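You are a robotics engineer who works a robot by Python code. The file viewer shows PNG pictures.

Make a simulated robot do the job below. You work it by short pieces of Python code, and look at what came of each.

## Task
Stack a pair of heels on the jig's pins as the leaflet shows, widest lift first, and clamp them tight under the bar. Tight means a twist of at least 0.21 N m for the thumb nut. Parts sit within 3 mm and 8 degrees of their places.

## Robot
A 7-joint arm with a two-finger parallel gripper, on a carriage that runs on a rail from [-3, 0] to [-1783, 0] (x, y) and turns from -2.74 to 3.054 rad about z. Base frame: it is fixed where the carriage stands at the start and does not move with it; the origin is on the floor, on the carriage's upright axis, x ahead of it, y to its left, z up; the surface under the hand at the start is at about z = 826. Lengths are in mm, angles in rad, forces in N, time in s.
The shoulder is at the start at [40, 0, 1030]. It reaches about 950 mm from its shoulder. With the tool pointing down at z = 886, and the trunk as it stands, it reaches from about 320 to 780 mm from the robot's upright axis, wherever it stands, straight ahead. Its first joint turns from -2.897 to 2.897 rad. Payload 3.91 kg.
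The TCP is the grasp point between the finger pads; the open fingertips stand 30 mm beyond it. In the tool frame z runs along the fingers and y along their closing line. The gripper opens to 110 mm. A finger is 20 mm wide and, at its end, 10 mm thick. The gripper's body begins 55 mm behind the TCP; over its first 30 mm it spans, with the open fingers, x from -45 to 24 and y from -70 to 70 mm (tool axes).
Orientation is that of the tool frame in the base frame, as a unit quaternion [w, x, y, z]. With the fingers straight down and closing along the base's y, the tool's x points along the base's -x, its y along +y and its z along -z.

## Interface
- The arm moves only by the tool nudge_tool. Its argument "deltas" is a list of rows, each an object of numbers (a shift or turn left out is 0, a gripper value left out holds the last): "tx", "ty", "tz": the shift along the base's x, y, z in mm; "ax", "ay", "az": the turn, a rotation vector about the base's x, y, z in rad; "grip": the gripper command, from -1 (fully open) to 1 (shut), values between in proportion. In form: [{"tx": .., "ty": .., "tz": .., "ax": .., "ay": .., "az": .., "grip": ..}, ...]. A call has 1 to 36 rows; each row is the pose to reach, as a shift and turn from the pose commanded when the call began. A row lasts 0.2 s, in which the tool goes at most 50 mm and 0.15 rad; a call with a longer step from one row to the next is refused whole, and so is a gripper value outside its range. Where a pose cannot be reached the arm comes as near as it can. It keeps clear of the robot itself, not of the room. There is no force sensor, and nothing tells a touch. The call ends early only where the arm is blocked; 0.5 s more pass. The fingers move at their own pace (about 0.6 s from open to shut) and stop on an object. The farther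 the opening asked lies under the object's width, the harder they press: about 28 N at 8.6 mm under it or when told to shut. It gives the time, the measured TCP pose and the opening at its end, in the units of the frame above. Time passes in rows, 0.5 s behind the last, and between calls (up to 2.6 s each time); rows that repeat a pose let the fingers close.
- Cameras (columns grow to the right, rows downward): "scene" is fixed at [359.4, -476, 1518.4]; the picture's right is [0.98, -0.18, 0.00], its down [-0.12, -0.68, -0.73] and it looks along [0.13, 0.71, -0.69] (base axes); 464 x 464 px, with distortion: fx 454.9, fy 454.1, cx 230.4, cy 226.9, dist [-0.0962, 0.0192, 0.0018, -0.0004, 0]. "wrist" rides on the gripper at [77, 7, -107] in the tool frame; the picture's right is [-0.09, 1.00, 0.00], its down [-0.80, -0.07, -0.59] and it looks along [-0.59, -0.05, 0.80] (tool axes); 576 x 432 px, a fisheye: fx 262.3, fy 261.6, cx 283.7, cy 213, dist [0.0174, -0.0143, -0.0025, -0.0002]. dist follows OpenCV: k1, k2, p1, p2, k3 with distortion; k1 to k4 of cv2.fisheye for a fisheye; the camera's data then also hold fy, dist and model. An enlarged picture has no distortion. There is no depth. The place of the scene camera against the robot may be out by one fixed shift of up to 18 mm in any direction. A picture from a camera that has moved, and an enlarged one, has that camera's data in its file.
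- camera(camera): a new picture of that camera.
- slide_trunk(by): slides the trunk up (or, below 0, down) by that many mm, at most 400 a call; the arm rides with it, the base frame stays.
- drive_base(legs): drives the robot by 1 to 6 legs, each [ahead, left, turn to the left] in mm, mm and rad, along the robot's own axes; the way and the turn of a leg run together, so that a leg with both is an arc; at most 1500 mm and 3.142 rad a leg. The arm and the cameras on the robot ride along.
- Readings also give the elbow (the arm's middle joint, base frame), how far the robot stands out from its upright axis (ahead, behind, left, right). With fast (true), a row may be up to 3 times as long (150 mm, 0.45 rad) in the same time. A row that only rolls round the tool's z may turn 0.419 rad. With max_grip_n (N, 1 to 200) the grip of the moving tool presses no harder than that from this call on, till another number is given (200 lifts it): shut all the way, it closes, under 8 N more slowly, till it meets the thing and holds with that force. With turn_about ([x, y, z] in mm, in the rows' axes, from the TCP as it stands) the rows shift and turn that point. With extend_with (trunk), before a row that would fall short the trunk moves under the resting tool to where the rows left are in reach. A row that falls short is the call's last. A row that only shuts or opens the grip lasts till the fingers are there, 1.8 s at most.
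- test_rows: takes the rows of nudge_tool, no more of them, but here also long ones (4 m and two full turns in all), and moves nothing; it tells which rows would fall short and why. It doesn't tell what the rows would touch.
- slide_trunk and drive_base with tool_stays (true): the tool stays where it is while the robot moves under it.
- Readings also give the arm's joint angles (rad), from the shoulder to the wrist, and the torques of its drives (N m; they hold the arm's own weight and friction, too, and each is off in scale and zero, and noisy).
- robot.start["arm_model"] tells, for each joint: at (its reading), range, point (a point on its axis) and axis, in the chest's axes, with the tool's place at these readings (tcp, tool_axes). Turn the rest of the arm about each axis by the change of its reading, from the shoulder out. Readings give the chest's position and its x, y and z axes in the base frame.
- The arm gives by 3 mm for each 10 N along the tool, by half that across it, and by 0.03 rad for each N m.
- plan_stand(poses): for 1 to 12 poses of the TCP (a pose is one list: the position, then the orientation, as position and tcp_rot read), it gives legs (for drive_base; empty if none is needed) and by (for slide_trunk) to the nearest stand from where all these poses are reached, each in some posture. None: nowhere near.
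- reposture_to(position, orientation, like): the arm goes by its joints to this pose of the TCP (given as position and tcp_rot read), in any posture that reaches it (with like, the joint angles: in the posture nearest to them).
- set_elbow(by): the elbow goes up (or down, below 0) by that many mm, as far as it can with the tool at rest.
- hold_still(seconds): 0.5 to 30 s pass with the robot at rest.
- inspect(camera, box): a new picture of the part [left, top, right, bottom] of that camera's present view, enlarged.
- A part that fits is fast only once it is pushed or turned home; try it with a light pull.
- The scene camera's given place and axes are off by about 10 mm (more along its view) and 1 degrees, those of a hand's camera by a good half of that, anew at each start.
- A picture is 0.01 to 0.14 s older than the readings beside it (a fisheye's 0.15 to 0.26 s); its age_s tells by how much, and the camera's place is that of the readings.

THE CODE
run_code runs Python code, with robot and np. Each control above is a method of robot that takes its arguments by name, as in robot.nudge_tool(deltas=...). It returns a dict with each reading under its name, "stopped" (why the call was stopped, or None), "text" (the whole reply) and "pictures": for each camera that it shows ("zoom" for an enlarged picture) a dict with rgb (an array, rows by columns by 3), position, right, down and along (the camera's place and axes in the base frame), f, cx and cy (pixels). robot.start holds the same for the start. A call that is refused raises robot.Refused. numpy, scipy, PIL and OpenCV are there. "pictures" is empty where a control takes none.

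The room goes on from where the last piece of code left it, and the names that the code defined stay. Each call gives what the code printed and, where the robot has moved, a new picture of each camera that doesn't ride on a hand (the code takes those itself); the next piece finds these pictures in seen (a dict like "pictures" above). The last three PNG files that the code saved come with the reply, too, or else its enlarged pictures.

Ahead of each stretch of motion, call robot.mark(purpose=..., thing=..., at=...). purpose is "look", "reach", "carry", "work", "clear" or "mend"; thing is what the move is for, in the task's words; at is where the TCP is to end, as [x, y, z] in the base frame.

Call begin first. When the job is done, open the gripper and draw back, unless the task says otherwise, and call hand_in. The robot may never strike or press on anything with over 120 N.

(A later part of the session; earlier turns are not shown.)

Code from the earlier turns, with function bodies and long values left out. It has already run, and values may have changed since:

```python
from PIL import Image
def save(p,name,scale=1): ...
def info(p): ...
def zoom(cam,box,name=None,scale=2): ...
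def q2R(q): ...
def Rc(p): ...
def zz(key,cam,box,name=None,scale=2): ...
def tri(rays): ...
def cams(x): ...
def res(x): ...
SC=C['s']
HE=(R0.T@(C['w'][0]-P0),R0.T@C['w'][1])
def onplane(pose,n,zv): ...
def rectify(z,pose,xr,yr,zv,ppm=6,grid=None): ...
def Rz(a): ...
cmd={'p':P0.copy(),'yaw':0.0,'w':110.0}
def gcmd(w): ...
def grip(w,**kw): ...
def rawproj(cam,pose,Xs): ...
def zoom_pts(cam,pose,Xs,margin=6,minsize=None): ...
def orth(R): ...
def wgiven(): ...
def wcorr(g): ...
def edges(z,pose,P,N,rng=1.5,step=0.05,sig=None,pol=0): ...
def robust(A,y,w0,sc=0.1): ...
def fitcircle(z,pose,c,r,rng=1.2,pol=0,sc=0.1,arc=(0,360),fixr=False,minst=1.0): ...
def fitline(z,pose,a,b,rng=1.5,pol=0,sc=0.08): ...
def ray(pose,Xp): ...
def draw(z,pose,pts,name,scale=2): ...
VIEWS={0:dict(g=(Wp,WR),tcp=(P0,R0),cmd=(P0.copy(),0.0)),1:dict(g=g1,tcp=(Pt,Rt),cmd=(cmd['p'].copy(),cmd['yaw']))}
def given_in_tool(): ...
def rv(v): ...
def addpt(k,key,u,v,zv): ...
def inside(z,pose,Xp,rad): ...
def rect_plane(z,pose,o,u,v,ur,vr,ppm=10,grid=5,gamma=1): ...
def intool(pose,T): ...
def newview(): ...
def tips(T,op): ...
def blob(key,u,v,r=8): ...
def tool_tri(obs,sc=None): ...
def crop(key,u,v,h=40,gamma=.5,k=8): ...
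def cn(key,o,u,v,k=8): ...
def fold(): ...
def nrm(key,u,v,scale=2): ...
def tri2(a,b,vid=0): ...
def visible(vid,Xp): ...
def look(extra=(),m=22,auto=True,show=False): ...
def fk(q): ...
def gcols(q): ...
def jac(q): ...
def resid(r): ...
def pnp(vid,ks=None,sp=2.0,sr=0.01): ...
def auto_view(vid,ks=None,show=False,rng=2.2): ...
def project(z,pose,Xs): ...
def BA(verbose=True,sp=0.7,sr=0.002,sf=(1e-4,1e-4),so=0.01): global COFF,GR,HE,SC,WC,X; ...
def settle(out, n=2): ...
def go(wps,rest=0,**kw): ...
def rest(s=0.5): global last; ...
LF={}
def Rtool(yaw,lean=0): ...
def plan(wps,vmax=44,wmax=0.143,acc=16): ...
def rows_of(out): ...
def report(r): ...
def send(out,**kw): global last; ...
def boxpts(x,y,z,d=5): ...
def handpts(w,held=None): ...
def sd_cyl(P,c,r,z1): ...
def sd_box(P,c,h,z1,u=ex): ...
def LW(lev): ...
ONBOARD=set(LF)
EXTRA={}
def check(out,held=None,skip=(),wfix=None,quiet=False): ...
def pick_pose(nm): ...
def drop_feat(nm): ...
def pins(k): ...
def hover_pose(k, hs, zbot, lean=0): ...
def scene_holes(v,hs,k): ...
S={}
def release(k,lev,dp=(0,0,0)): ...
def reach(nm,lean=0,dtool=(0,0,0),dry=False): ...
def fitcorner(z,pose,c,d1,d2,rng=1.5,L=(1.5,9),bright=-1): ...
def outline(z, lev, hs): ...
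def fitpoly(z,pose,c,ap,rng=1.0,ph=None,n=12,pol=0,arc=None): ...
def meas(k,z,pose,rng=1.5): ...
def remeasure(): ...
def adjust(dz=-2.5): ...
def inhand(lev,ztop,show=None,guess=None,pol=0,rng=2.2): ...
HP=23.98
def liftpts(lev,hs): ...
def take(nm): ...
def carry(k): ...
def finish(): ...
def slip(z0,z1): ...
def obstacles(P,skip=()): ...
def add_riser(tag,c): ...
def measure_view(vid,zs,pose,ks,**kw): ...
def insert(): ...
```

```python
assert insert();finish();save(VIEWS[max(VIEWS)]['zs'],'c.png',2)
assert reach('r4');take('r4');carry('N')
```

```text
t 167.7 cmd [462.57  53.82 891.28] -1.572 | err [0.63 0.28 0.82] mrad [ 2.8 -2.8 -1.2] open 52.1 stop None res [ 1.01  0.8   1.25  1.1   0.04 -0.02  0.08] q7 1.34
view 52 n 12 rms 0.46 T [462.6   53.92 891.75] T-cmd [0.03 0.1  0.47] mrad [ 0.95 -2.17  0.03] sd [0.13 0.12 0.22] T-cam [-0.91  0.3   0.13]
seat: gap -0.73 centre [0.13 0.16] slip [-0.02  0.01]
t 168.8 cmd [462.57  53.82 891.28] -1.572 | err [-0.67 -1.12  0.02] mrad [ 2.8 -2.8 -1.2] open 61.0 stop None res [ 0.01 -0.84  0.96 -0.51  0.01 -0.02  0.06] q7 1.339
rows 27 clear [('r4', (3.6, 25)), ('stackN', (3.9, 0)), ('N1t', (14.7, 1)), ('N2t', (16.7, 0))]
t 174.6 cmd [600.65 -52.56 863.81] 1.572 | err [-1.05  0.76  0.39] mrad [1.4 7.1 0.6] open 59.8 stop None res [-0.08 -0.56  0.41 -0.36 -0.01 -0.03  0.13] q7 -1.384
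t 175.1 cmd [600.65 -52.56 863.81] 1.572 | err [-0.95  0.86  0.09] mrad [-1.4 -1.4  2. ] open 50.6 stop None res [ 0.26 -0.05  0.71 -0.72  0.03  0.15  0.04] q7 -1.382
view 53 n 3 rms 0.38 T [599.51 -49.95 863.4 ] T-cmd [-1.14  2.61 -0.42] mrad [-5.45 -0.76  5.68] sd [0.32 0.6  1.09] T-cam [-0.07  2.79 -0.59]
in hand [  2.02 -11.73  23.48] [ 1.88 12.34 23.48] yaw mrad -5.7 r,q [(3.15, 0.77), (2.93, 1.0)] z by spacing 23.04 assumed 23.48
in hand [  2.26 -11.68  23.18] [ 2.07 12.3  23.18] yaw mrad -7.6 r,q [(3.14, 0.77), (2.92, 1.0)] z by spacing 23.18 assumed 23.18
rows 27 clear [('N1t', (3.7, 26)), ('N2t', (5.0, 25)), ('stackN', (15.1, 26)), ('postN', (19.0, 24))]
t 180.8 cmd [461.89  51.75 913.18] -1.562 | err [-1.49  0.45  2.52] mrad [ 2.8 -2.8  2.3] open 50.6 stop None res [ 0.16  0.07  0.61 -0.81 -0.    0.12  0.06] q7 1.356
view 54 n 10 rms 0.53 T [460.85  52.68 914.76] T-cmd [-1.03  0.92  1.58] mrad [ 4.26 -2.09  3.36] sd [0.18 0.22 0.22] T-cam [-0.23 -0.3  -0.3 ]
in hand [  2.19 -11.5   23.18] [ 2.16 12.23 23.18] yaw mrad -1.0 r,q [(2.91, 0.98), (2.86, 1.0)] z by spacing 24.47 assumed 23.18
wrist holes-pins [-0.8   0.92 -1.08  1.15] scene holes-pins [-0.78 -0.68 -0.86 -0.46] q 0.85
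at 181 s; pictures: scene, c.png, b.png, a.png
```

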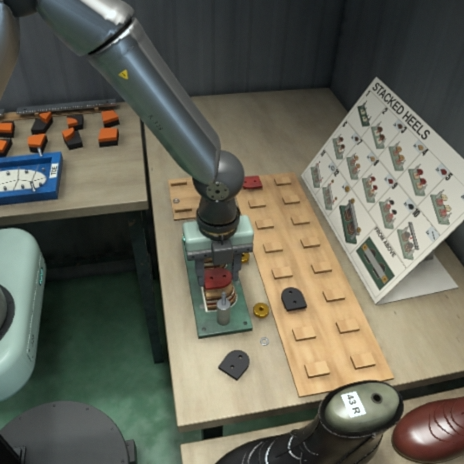

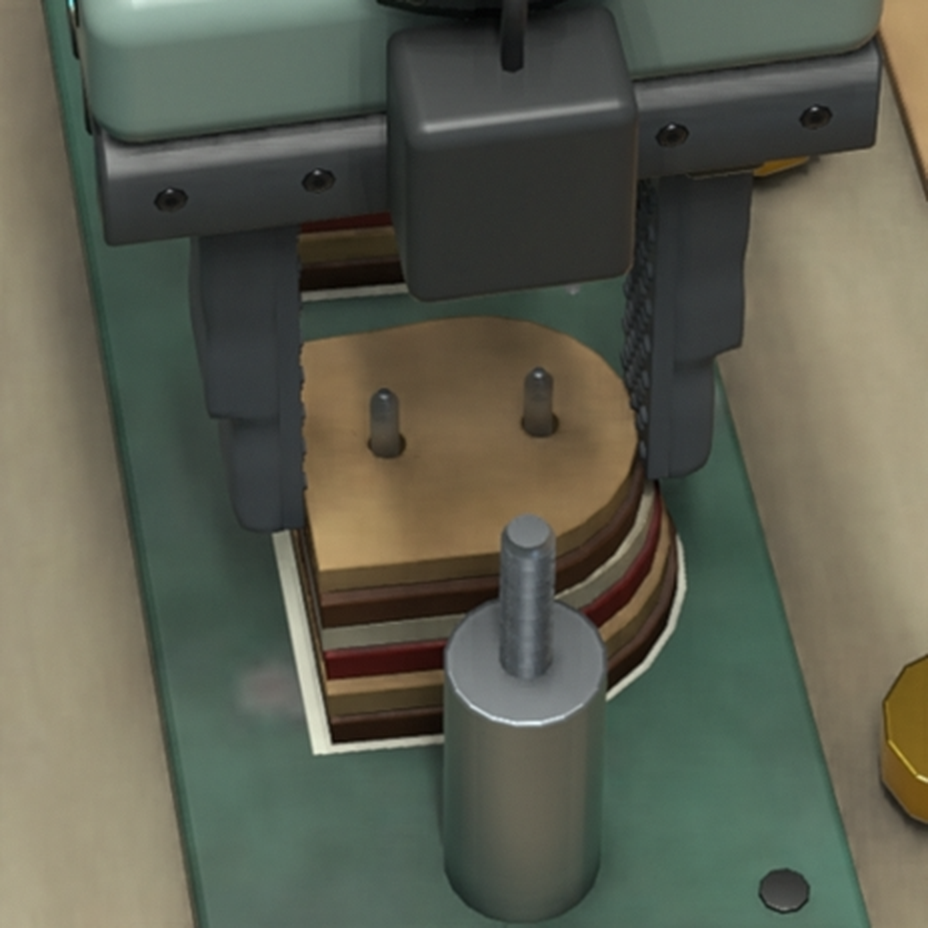

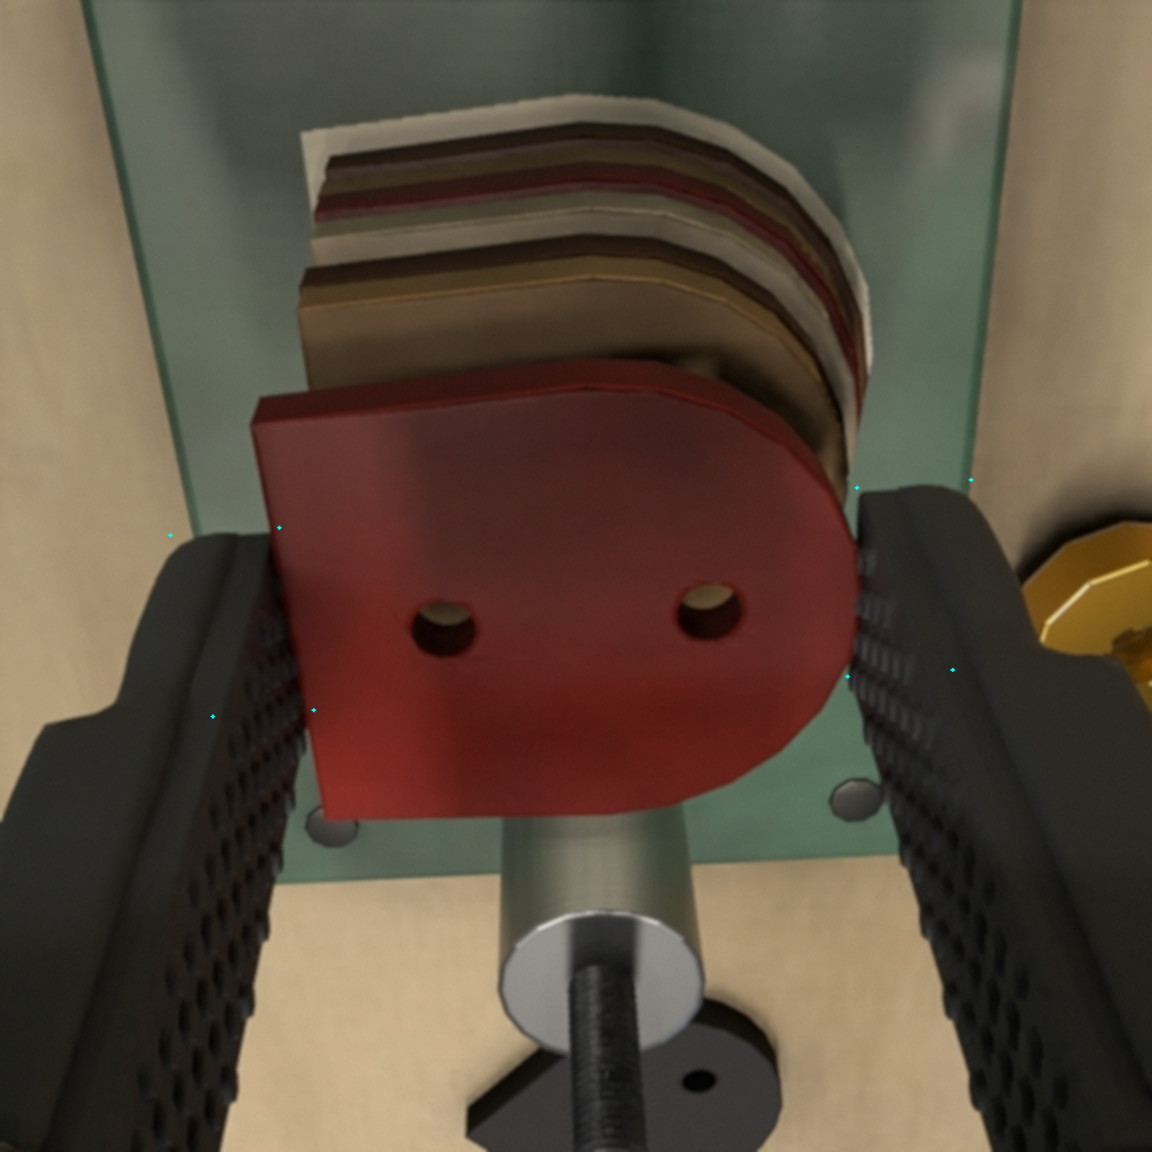

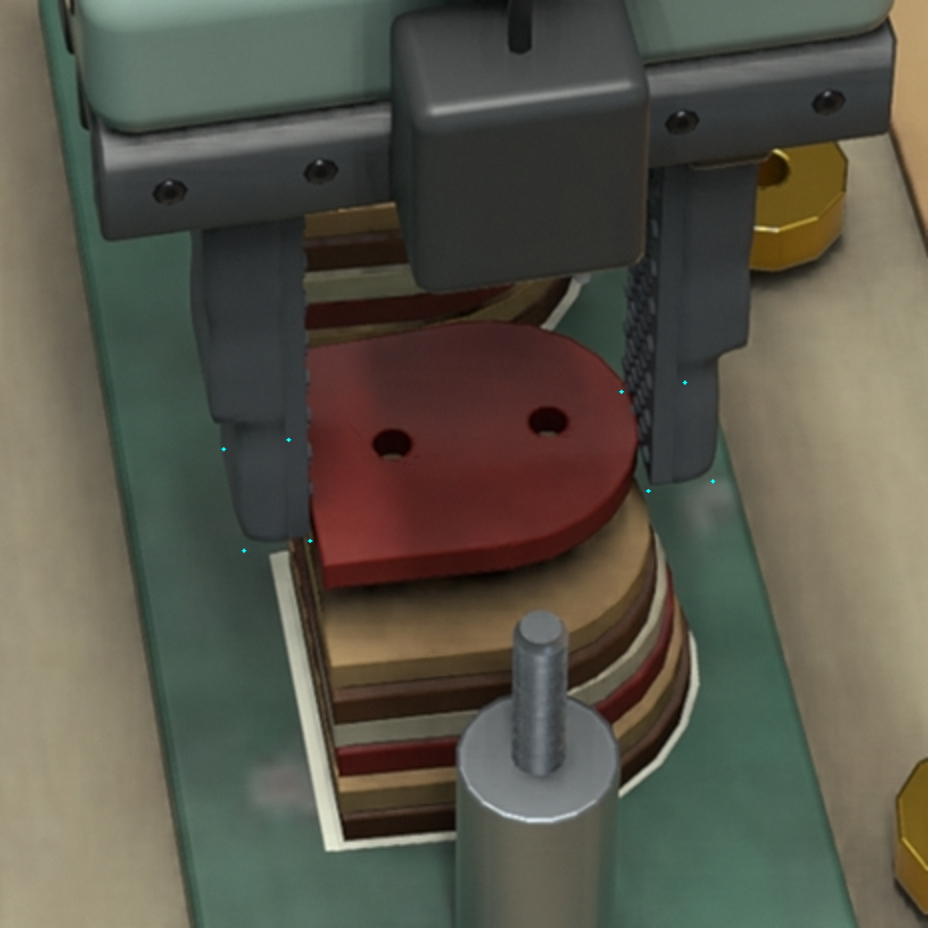

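```python
def redepth():
    hs,zs,qs=inhand(S['lev'],S['zt'],guess=S['hs2'],rng=.7)
    if abs(zs-S['zt'])>0.35 and min(q for _,q in qs)>.9:
        g=HE[0]+(hs-HE[0])*(zs-HE[0][2])/(S['zt']-HE[0][2]);S['zt']=zs;S['hs2'],_,_=inhand(S['lev'],zs,guess=g,rng=.7);S['Hw'],S['Hs']=scene_holes(S['v'],S['hs2'],S['k'])
redepth()
assert np.linalg.norm((S['Hw']-S['Hs'])[:,:2],axis=1).max()<0.6
assert insert();finish();save(VIEWS[max(VIEWS)]['zs'],'c.png',2)
assert reach('r1');take('r1');carry('F');redepth()
```

```text
in hand [  2.18 -11.49  23.18] [ 2.16 12.23 23.18] yaw mrad -0.8 r,q [(2.91, 1.0), (2.87, 1.0)] z by spacing 24.47 assumed 23.18
in hand [  1.4  -11.64  24.47] [ 1.38 12.34 24.47] yaw mrad -0.9 r,q [(2.94, 1.0), (2.89, 1.0)] z by spacing 24.46 assumed 24.47
wrist holes-pins [-0.93  0.14 -0.96  0.38] scene holes-pins [-0.61  0.41 -0.64  0.62] q 0.92
t 182.6 cmd [461.99  52.05 897.3 ] -1.569 | err [-0.49  0.85  1.2 ] mrad [0.  0.  2.2] open 50.6 stop None res [ 0.46 -0.16  1.36 -0.34  0.16 -0.07  0.06] q7 1.34
view 55 n 10 rms 0.52 T [462.14  53.18 897.78] T-cmd [0.15 1.13 0.48] mrad [-0.25 -1.38  3.11] sd [0.17 0.17 0.27] T-cam [-0.    0.34 -0.03]
seat: gap -0.73 centre [0.34 0.65] slip [ 0.   -0.01]
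t 183.7 cmd [461.99  52.05 897.3 ] -1.569 | err [-0.49  0.75  1.2 ] mrad [0.  0.  2.2] open 59.6 stop None res [ 0.46 -0.29  0.92 -0.12  0.01  0.01  0.05] q7 1.34
rows 27 clear [('r1', (3.6, 25)), ('stackN', (3.8, 0)), ('F2t', (12.2, 8)), ('N2t', (15.5, 0))]
t 189.6 cmd [600.41 385.11 863.79] 1.571 | err [-1.21 -0.61  2.61] mrad [-4.2  1.4 -6.2] open 59.6 stop None res [ 0.8  -0.42  0.53 -0.05  0.01 -0.05  0.08] q7 -0.787
t 190.1 cmd [600.41 385.11 863.79] 1.571 | err [-1.11 -0.61  2.61] mrad [-4.2  4.2  2.3] open 50.5 stop None res [ 0.14 -0.18  0.62 -0.15  0.03  0.08  0.1 ] q7 -0.794
view 56 n None rms 0 T [598.61 383.88 866.22] T-cmd [-1.8  -1.23  2.43] mrad [-4.48  3.57  2.98] sd [0. 0. 0.] T-cam [0.67 0.64 0.19]
in hand [ -1.62 -11.7   26.33] [-1.66 12.46 26.33] yaw mrad -1.9 r,q [(3.01, 0.81), (2.99, 0.85)] z by spacing 25.39 assumed 26.33
in hand [ -0.99 -11.62  25.39] [-1.04 12.33 25.39] yaw mrad -2.4 r,q [(2.97, 0.77), (2.97, 0.85)] z by spacing 25.58 assumed 25.39
rows 27 clear [('F1t', (3.7, 26)), ('F2t', (5.0, 25)), ('stackF', (16.0, 26)), ('postF', (18.6, 20))]
t 195.9 cmd [461.77 146.95 915.39] -1.568 | err [-0.77  0.65  2.01] mrad [-2.8  2.8  4.1] open 50.5 stop None res [-0.01 -0.31  1.14 -0.72  0.08  0.04  0.02] q7 1.599
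view 57 n 20 rms 0.34 T [461.49 146.43 916.74] T-cmd [-0.28 -0.52  1.34] mrad [-3.2   1.61  3.1 ] sd [0.12 0.11 0.2 ] T-cam [ 0.49  0.31 -0.72]
in hand [ -1.01 -11.61  25.39] [-1.08 12.37 25.39] yaw mrad -2.9 r,q [(2.96, 1.0), (2.96, 1.0)] z by spacing 25.41 assumed 25.39
wrist holes-pins [-0.22 -0.66 -0.38 -0.6 ] scene holes-pins [-0.06 -0.86 -0.27 -0.71] q 1.0
in hand [ -1.01 -11.61  25.39] [-1.08 12.37 25.39] yaw mrad -3.0 r,q [(2.96, 1.0), (2.96, 0.98)] z by spacing 25.39 assumed 25.39
at 196 s; pictures: scene, c.png, b.png, a.png
```

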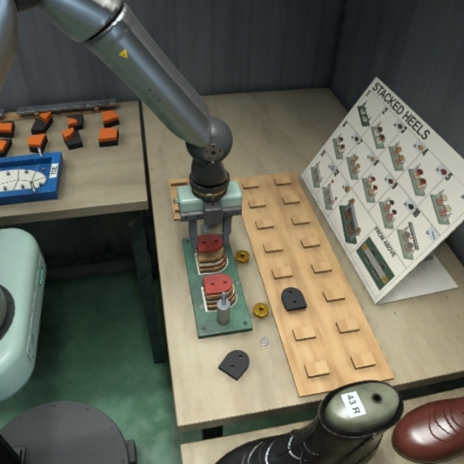

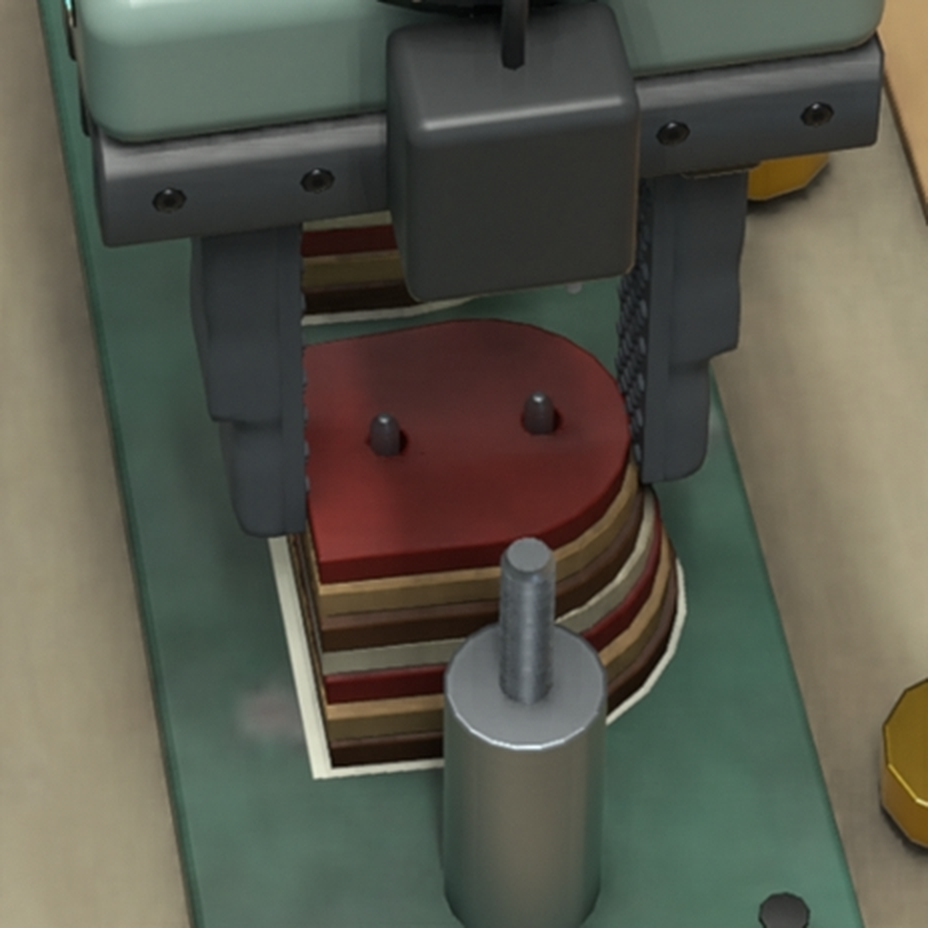

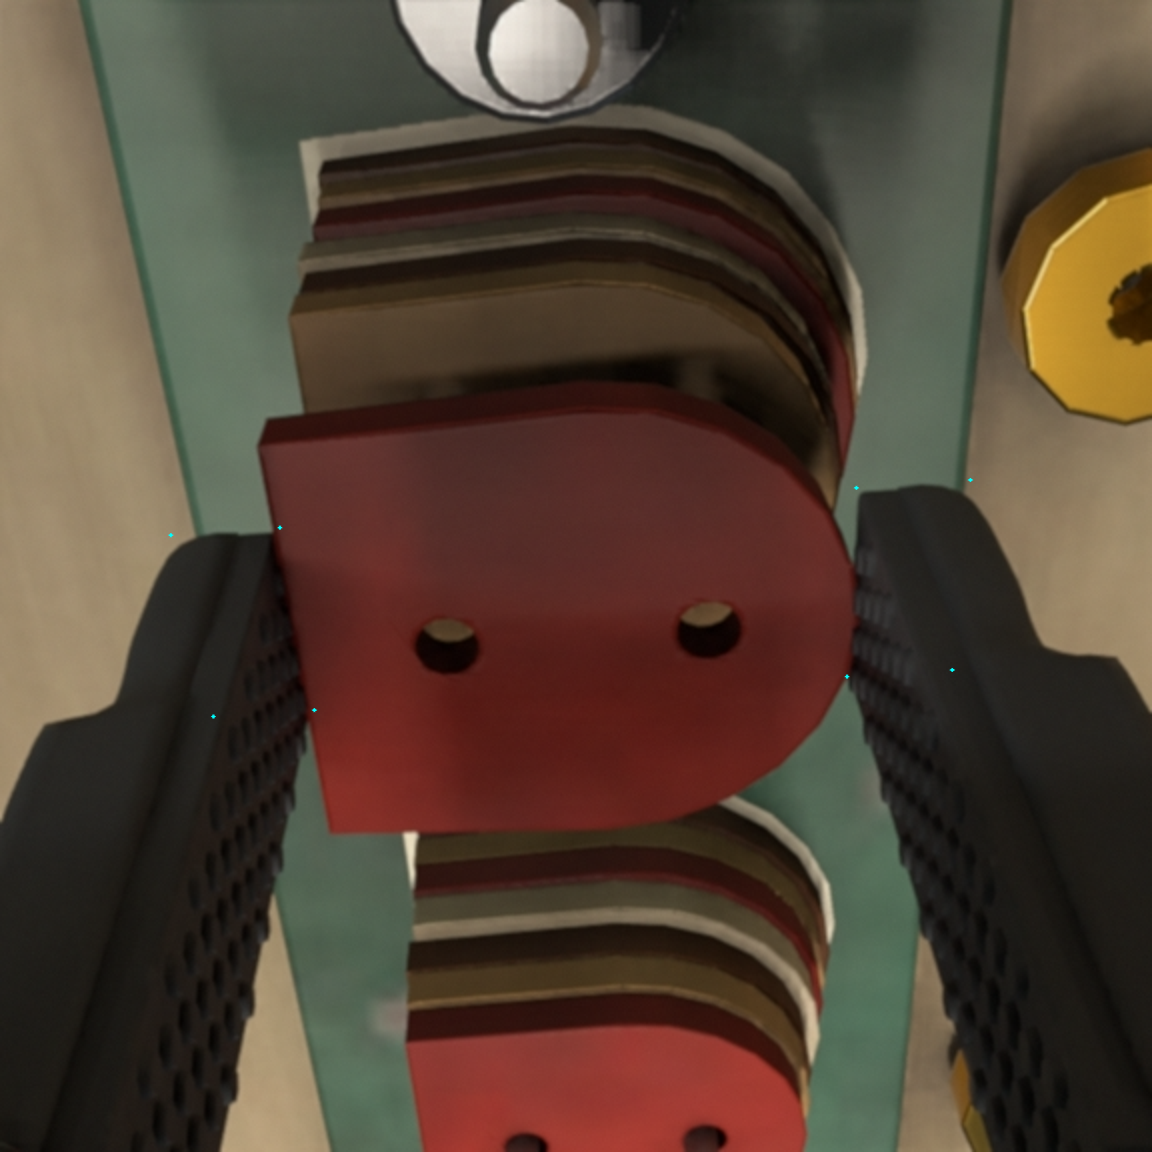

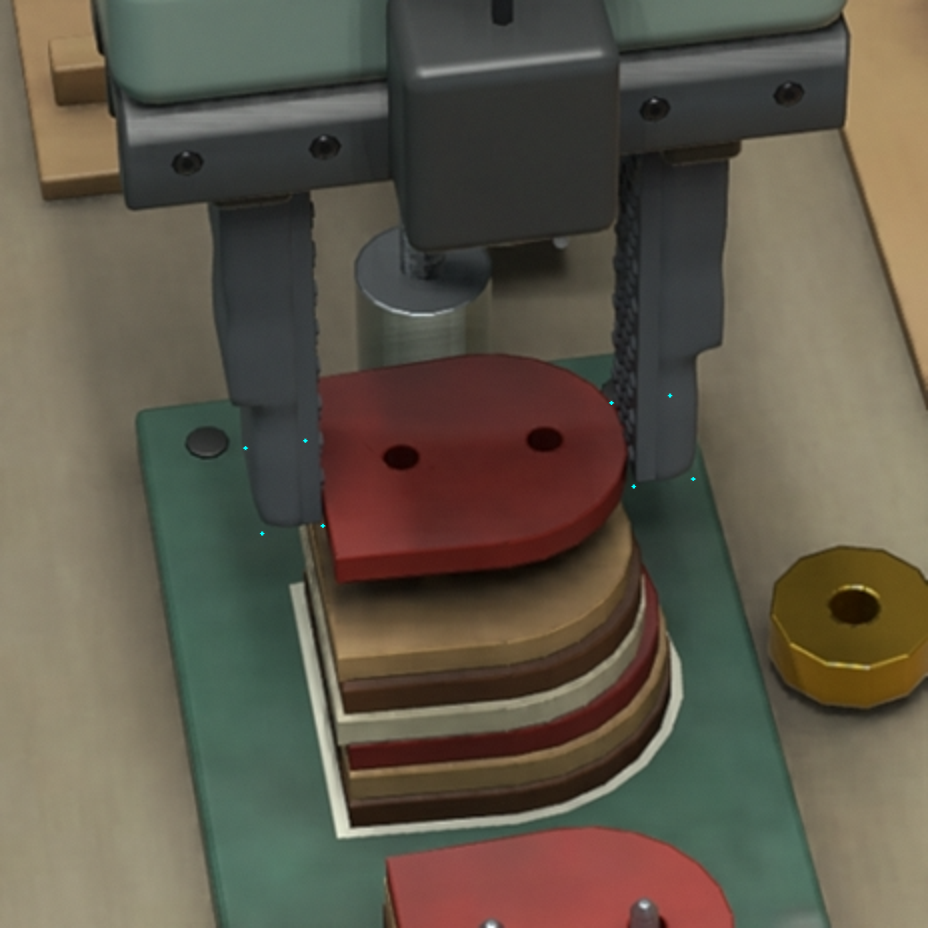

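```python
assert insert();finish();save(VIEWS[max(VIEWS)]['zs'],'c.png',2)
def gam(z,g=0.5):
    z=dict(z);z['rgb']=(255*(z['rgb']/255.)**g).astype('u1');z.pop('lin',None);return z
zA=gam(zoom_pts('scene',SC,np.array([[570,-10,840],[630,55,840]])));zB=gam(zoom_pts('scene',SC,np.array([[430,-120,827],[500,-55,827]])))
Image.fromarray(np.hstack([rectify(zA,SC,(570,630),(-15,55),840,8,10),rectify(zB,SC,(430,505),(-122,-52),826.5,8,10)])).save('a.png')
```

```text
t 197.8 cmd [461.83 147.27 898.23] -1.57 | err [1.27 0.13 1.67] mrad [-2.8  2.8  5.9] open 50.5 stop None res [ 0.68 -0.23  0.85 -0.19  0.09 -0.08  0.  ] q7 1.581
view 58 n 18 rms 0.36 T [462.1  147.72 899.18] T-cmd [0.27 0.45 0.95] mrad [-3.8   1.98  5.06] sd [0.08 0.08 0.12] T-cam [ 0.22  0.47 -0.13]
seat: gap -0.25 centre [0.3  0.65] slip [0.02 0.01]
t 199.1 cmd [461.83 147.27 898.23] -1.57 | err [ 1.27 -0.37  1.57] mrad [ 4.2 -1.4  4.5] open 59.2 stop None res [-0.04 -0.09  0.67 -0.39  0.01  0.02  0.04] q7 1.569
at 199 s; pictures: scene, b.png, c.png, a.png
```

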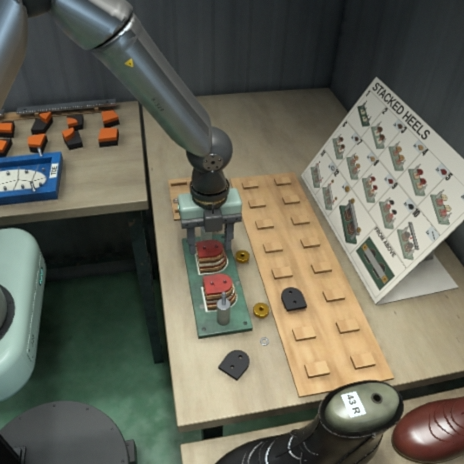

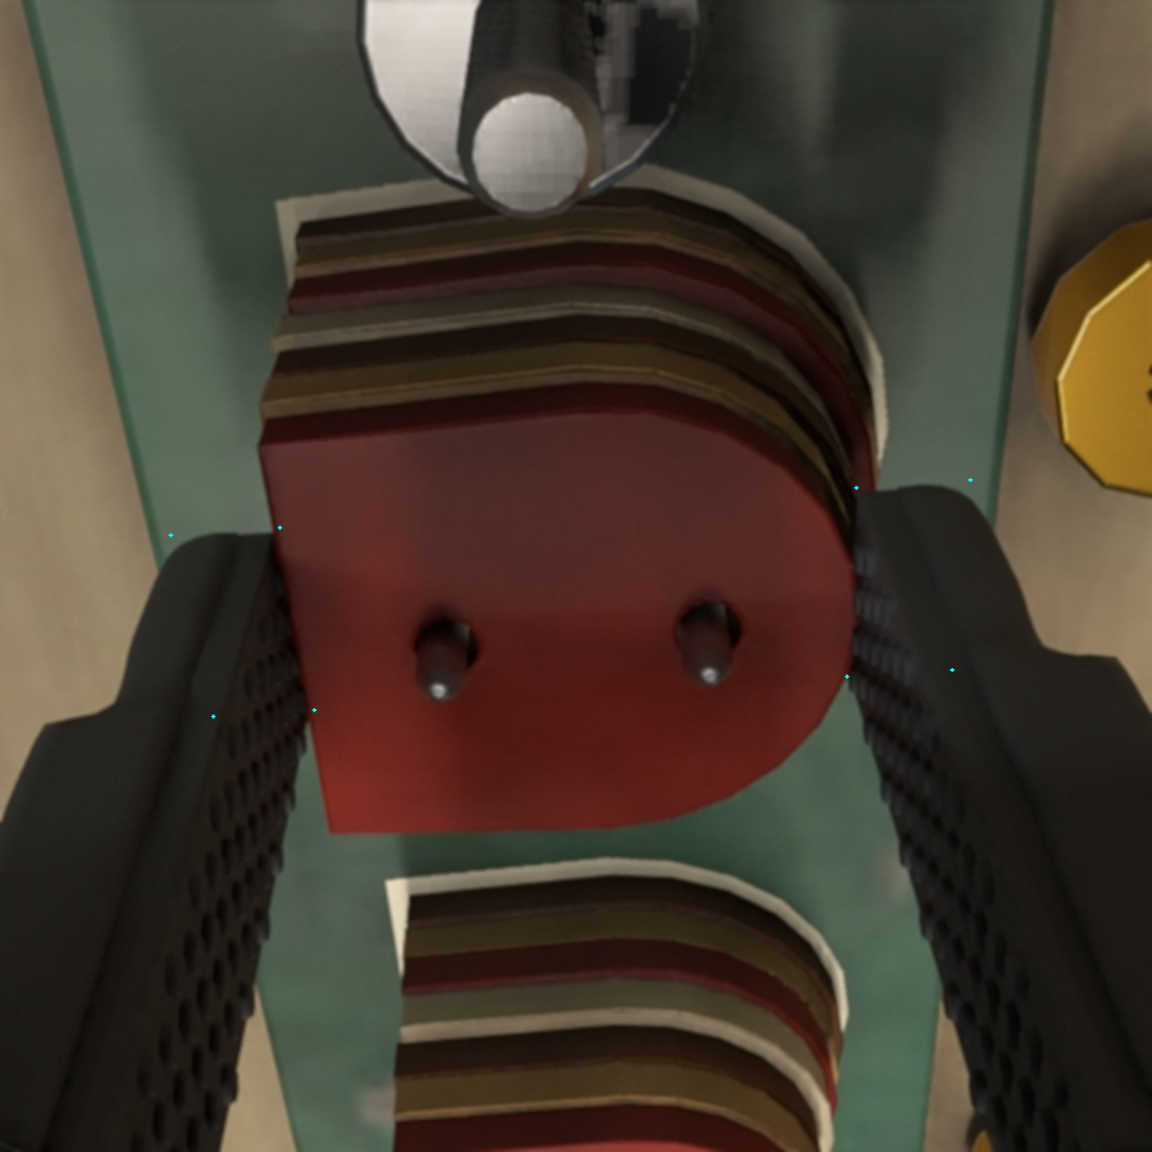

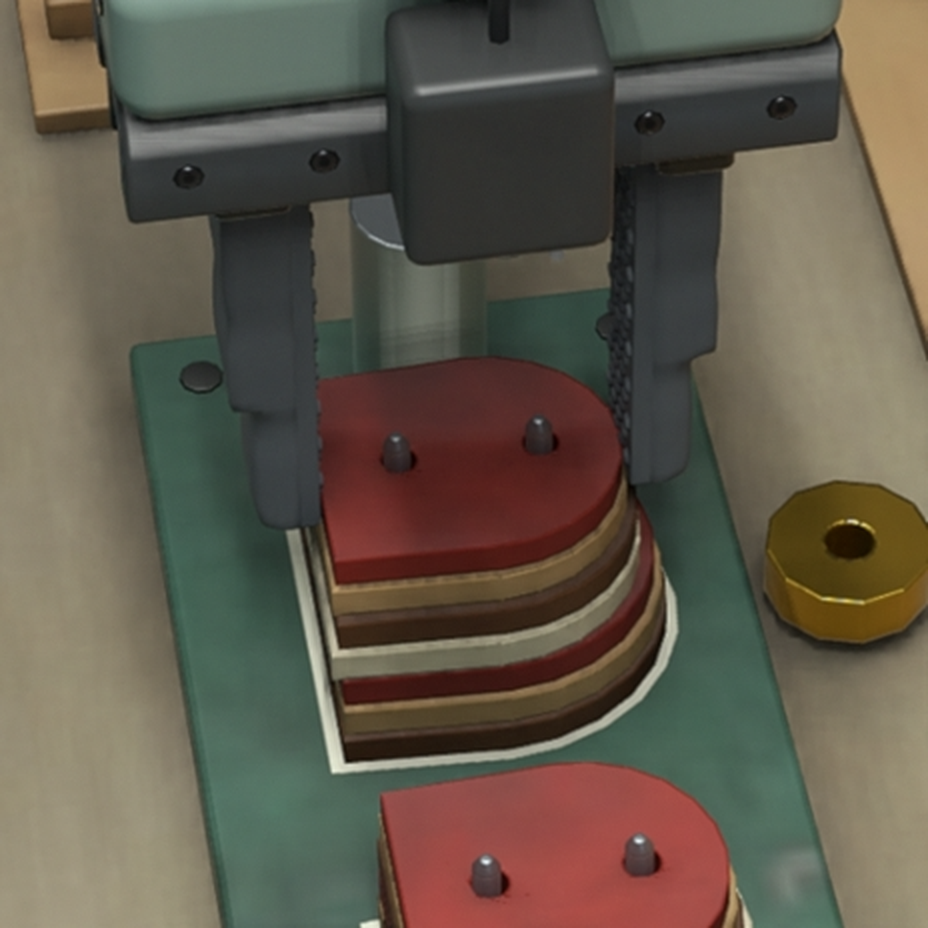

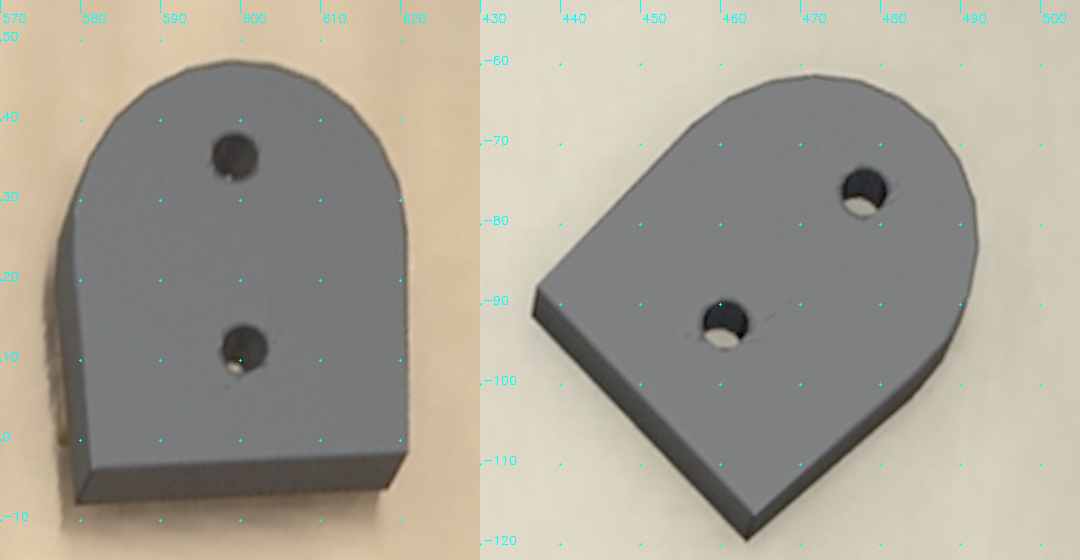

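```python
for nm,z,zt,g in[('kA',zA,839.9,[(600.5,11.4),(599.4,35.4)]),('kB',zB,826.5,[(460.6,-92.5),(478,-76)])]:
    hh=[fitcircle(z,SC,np.r_[a,zt],2.92,.7) for a in g];print(hh);h1,h2=hh[0][0],hh[1][0];LF[nm]=dict(h1=h1,u=(h2-h1)/np.linalg.norm(h2-h1),lev=7,rev=0);ONBOARD.add(nm);print(np.linalg.norm(h2-h1))
EXTRA.pop('kA')
_zp=zoom_pts;GAM=[1.0]
def inhand(lev,ztop,show=None,guess=None,pol=0,rng=2.2):
    Rl=rv([0,cmd['lean'],0]);ps=(Rl@HE[0],Rl@HE[1])
    L,W=LW(lev);g=guess@Rl.T if guess is not None else np.array([[0,-L/2+14,ztop],[0,-L/2+14+HP,ztop]],float);g=g.copy();g[:,2]=ztop
    z=gam(zoom_pts('wrist',ps,np.vstack([g+[5,-5,0],g+[-5,5,0]]),6),0.4);hs=[];qs=[]
    for h in g:
        c=h
        if rng>1: c,r_,q=fitcircle(z,ps,h,2.92,rng,pol=1,minst=.4)
        c,r_,q=fitcircle(z,ps,c,2.92,0.6,pol=pol,minst=.4);hs.append(c);qs.append((round(float(r_),2),round(float(q),2)))
    hs=np.array(hs);k=HP/np.linalg.norm(hs[1]-hs[0]);zs=ps[0][2]+(ztop-ps[0][2])*k
    print('in hand',hs[0],hs[1],'yaw mrad',round(1000*np.arctan2(*(hs[1]-hs[0])[:2]),1),'r,q',qs,'z by spacing',round(zs,2),'assumed',round(ztop,2))
    a=np.linspace(0,2*np.pi,10)[:,None];draw(z,ps,np.vstack([h+2.92*np.c_[np.cos(a),np.sin(a),0*a] for h in hs]),'c.png',1)
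    return hs@Rl,zs,qs
def scene_holes(v,hs,k):
    T=VIEWS[v]['T'];Hw=T[0]+hs@T[1].T;z=gam(VIEWS[v]['zs']);o=[]
    for h in Hw:
        c,r_,q=fitcircle(z,SC,h,2.9,1.3);o.append(c)
    o=np.array(o);print('wrist holes-pins',(Hw-pins(k))[:,:2].ravel(),'scene holes-pins',(o-pins(k))[:,:2].ravel(),'q',round(q,2));return Hw,o
assert reach('kA')
try: take('kA')
except AssertionError as e: print('check failed',e)
v=look(auto=False)
```

```text
[(array([600.55,  11.56, 839.9 ]), np.float64(2.9441161546409327), np.float64(0.875)), (array([599.36,  35.5 , 839.9 ]), np.float64(2.959265458464403), np.float64(0.9583333333333334))]
23.975452553614048
[(array([460.63, -92.41, 826.5 ]), np.float64(2.9176541385145223), np.float64(0.9583333333333334)), (array([478.01, -75.86, 826.5 ]), np.float64(2.897904989313612), np.float64(0.9791666666666666))]
23.99571196177336
rows 17 clear [('stackF', (3.9, 0)), ('kA', (3.9, 16)), ('stackN', (11.5, 7)), ('F1t', (15.3, 1))]
t 202.8 cmd [600.4   22.39 863.8 ] 0.049 | err [ 0.4  -0.59  0.3 ] mrad [-2.  -0.  -3.4] open 58.0 stop None res [-0.02 -0.33  0.27 -0.28  0.03  0.    0.11] q7 0.007
t 203.4 cmd [600.4   22.39 863.8 ] 0.049 | err [ 0.4  -0.59  0.4 ] mrad [-2.  -0.  -3.4] open 49.5 stop None res [ 0.3  -0.19  0.59 -0.77  0.05  0.12  0.01] q7 0.007
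view 59 n 11 rms 0.55 T [600.19  22.23 864.43] T-cmd [-0.22 -0.16  0.63] mrad [-3.36  3.1  -2.54] sd [0.14 0.16 0.19] T-cam [1.58 0.76 0.56]
in hand [ -0.28 -11.08  24.53] [-0.67 13.16 24.53] yaw mrad -16.0 r,q [(2.98, 0.65), (2.99, 0.67)] z by spacing 23.17 assumed 24.53
check failed
at 203 s; pictures: scene, c.png, b.png, a.png
```

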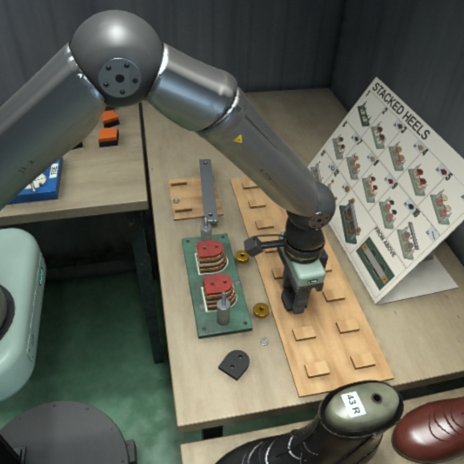

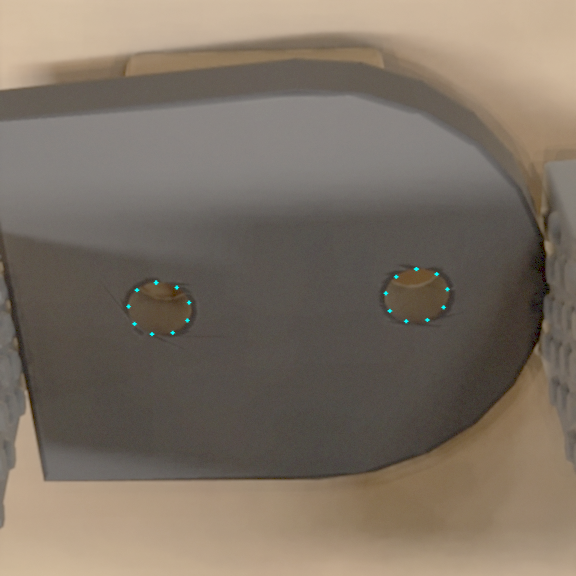

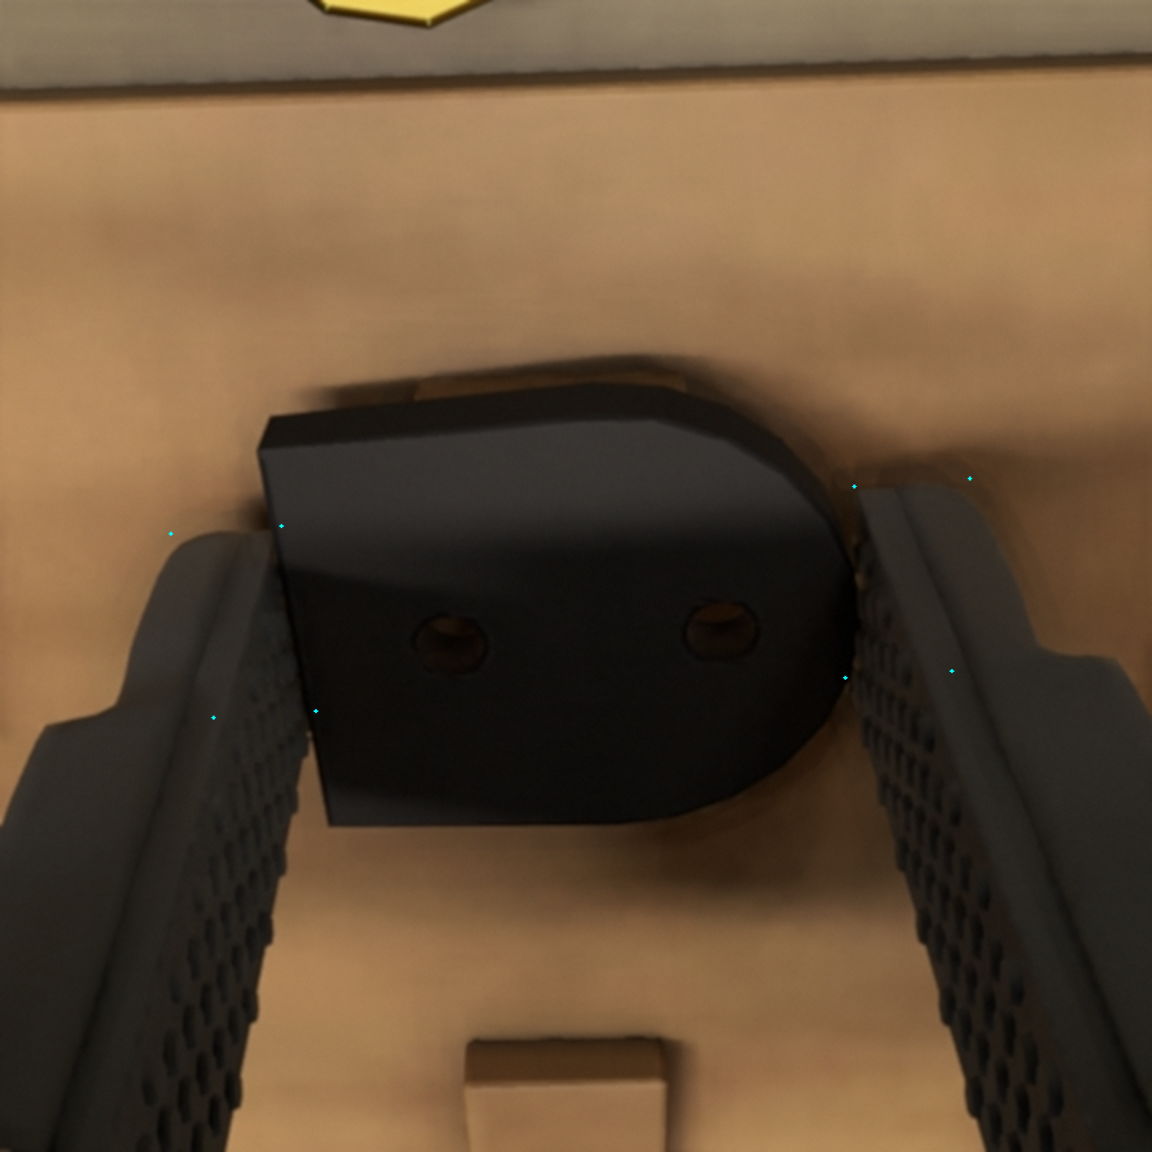

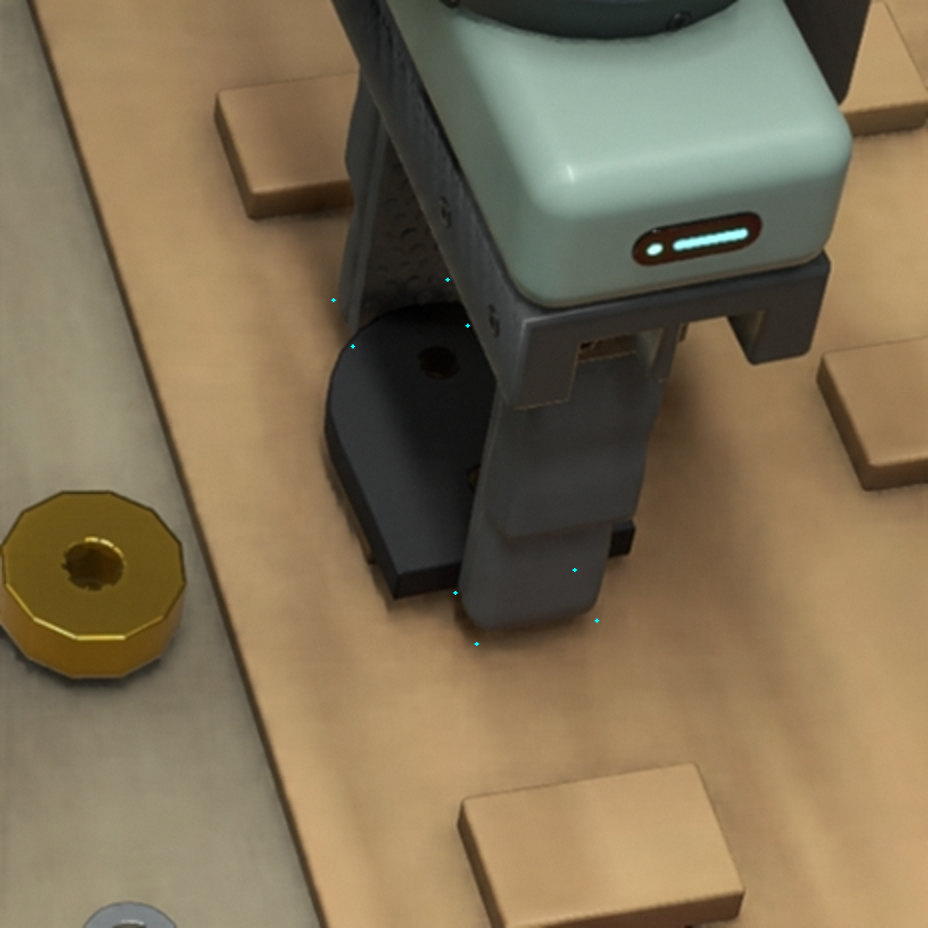

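```python
_ih=inhand
def inhand(lev,ztop,show=None,guess=None,pol=0,rng=2.2):
    if lev<7: return _ih(lev,ztop,show,guess,pol,rng)
    L,W=LW(7);x0=guess[:,0].mean();z=gam(zoom_pts('wrist',HE,np.array([[x0+a,b,ztop] for a in(-22,22) for b in(-26,26)]),3),0.5)
    ln=[]
    for sx in(1,-1):
        a=np.array([x0+sx*19.9,-23,ztop]);b=np.array([x0+sx*20.7,0,ztop])
        pl=(-1 if sx>0 else 1)*sx   # near edge: darker outward; far edge: brighter outward (normal is +x)
        ln.append(fitline(z,HE,a,b,1.2 if rng<1 else 1.6,pol=pl))
    (a1,b1,q1),(a2,b2,q2)=ln;a=(a1+a2)/2;b=(b1+b2)/2;u=(b-a)/np.linalg.norm(b-a)
    f0,f1,q3=fitline(z,HE,np.array([x0-18.5,-24.95,ztop]),np.array([x0-11,-24.95,ztop]),0.8,pol=-1)
    yf=(f0[1]+f1[1])/2+(x0-(f0[0]+f1[0])/2)*(-u[0]);h1=a+u*(yf+13.95-a[1]);hs=np.array([h1,h1+HP*u])
    print('outline',hs[0],hs[1],'yaw mrad',round(1000*u[0],1),'widths',round(np.linalg.norm(a1-a2),2),round(np.linalg.norm(b1-b2),2),'flat',round(yf,2),'q',q1,q2,q3)
    aa=np.linspace(0,2*np.pi,10)[:,None];draw(z,HE,np.vstack([h+2.92*np.c_[np.cos(aa),np.sin(aa),0*aa] for h in hs]+[a1,b1,a2,b2,f0,f1]),'c.png',2)
    return hs,ztop,[(2.9,q1),(2.9,q2)]
hs,_,_=inhand(7,24.53,guess=np.array([[-.4,0,0],[-.4,0,0]]));S.update(nm='kA',lev=7,hs=hs,zt=24.53,L=LW(7)[0],th=6.1)
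```

```text
outline [ -0.46 -10.28  24.53] [-1.02 13.7  24.53] yaw mrad -23.4 widths 40.03 41.85 flat -24.22 q 1.0 1.0 1.0
at 203 s; pictures: c.png
```

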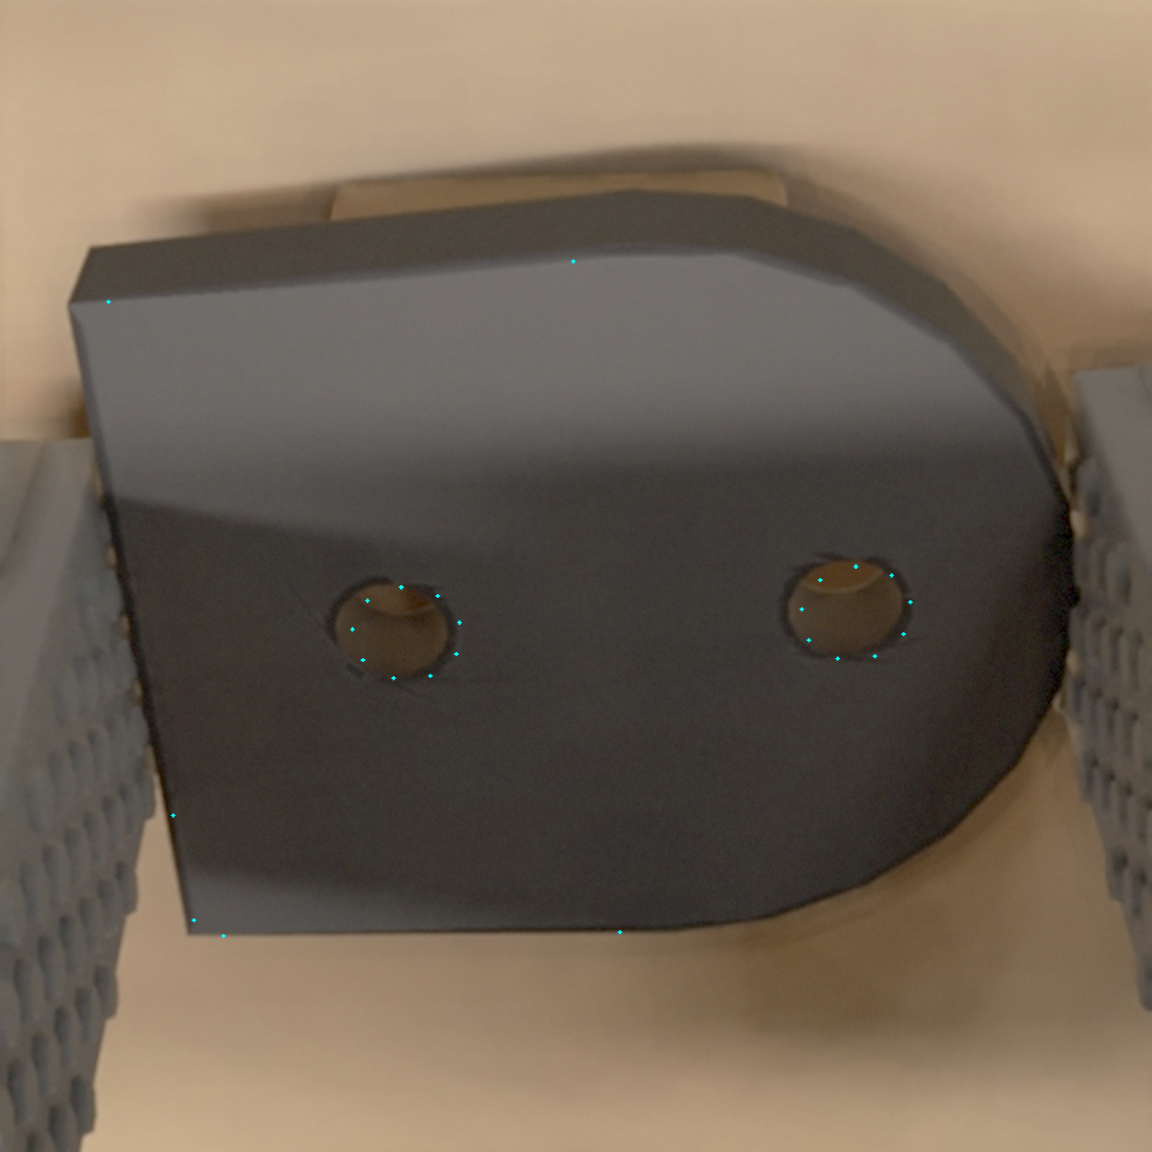

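```python
def inhand(lev,ztop,show=None,guess=None,pol=0,rng=2.2):
    if lev<7: return _ih(lev,ztop,show,guess,pol,rng)
    L,W=LW(7);x0=guess[:,0].mean();z=gam(zoom_pts('wrist',HE,np.array([[x0+a,b,ztop] for a in(-22,22) for b in(-26,26)]),3),0.5)
    ln=[]
    for sx in(1,-1):
        a=np.array([x0+sx*19.9,-23,ztop]);b=np.array([x0+sx*20.7,0,ztop])
        ln.append(fitline(z,HE,a,b,1.2 if rng<1 else 1.8,pol=-1))
    (a1,b1,q1),(a2,b2,q2)=ln;a=(a1+a2)/2;b=(b1+b2)/2;u=(b-a)/np.linalg.norm(b-a)
    f0,f1,q3=fitline(z,HE,np.array([x0-18.5,-24.95,ztop]),np.array([x0-12.5,-24.95,ztop]),1.0,pol=1)
    yf=(f0[1]+f1[1])/2+(x0-(f0[0]+f1[0])/2)*(-u[0]);h1=a+u*(yf+13.95-a[1]);hs=np.array([h1,h1+HP*u])
    print('outline',hs[0],hs[1],'yaw mrad',round(1000*u[0],1),'widths',round(np.linalg.norm(a1-a2),2),round(np.linalg.norm(b1-b2),2),'flat',round(yf,2),'q',q1,q2,q3)
    aa=np.linspace(0,2*np.pi,10)[:,None];draw(z,HE,np.vstack([h+2.92*np.c_[np.cos(aa),np.sin(aa),0*aa] for h in hs]+[a1,b1,a2,b2,f0,f1]),'c.png',2)
    return hs,ztop,[(2.9,q1),(2.9,q2)]
hs,_,_=inhand(7,24.53,guess=np.array([[-.4,0,0],[-.4,0,0]]));S['hs']=hs
carry('F')
```

```text
outline [ -0.45 -10.72  24.53] [-1.03 13.25 24.53] yaw mrad -23.8 widths 40.04 41.83 flat -24.67 q 1.0 1.0 1.0
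rows 16 clear [('F1t', (3.7, 15)), ('F2t', (5.1, 14)), ('stackF', (10.0, 15)), ('postF', (21.2, 15))]
t 207.0 cmd [460.85 146.64 914.53] -1.546 | err [ 0.75 -0.34  1.87] mrad [-1.5  4.2 -1.8] open 49.5 stop None res [ 0.41  0.03  0.92 -0.56 -0.03  0.13  0.06] q7 1.576
view 61 n 21 rms 0.33 T [461.69 145.85 916.16] T-cmd [ 0.84 -0.79  1.63] mrad [1.32 3.26 0.58] sd [0.11 0.1  0.2 ] T-cam [-0.4  -0.34 -0.36]
outline [ -0.5  -10.77  24.53] [-1.19 13.2  24.53] yaw mrad -29.0 widths 39.96 42.06 flat -24.71 q 1.0 0.7333333333333333 1.0
wrist holes-pins [ 0.8  -0.81  0.63 -0.92] scene holes-pins [ 0.86  1.07  1.27 -0.83] q 0.35
at 207 s; pictures: scene, b.png, a.png, c.png
```

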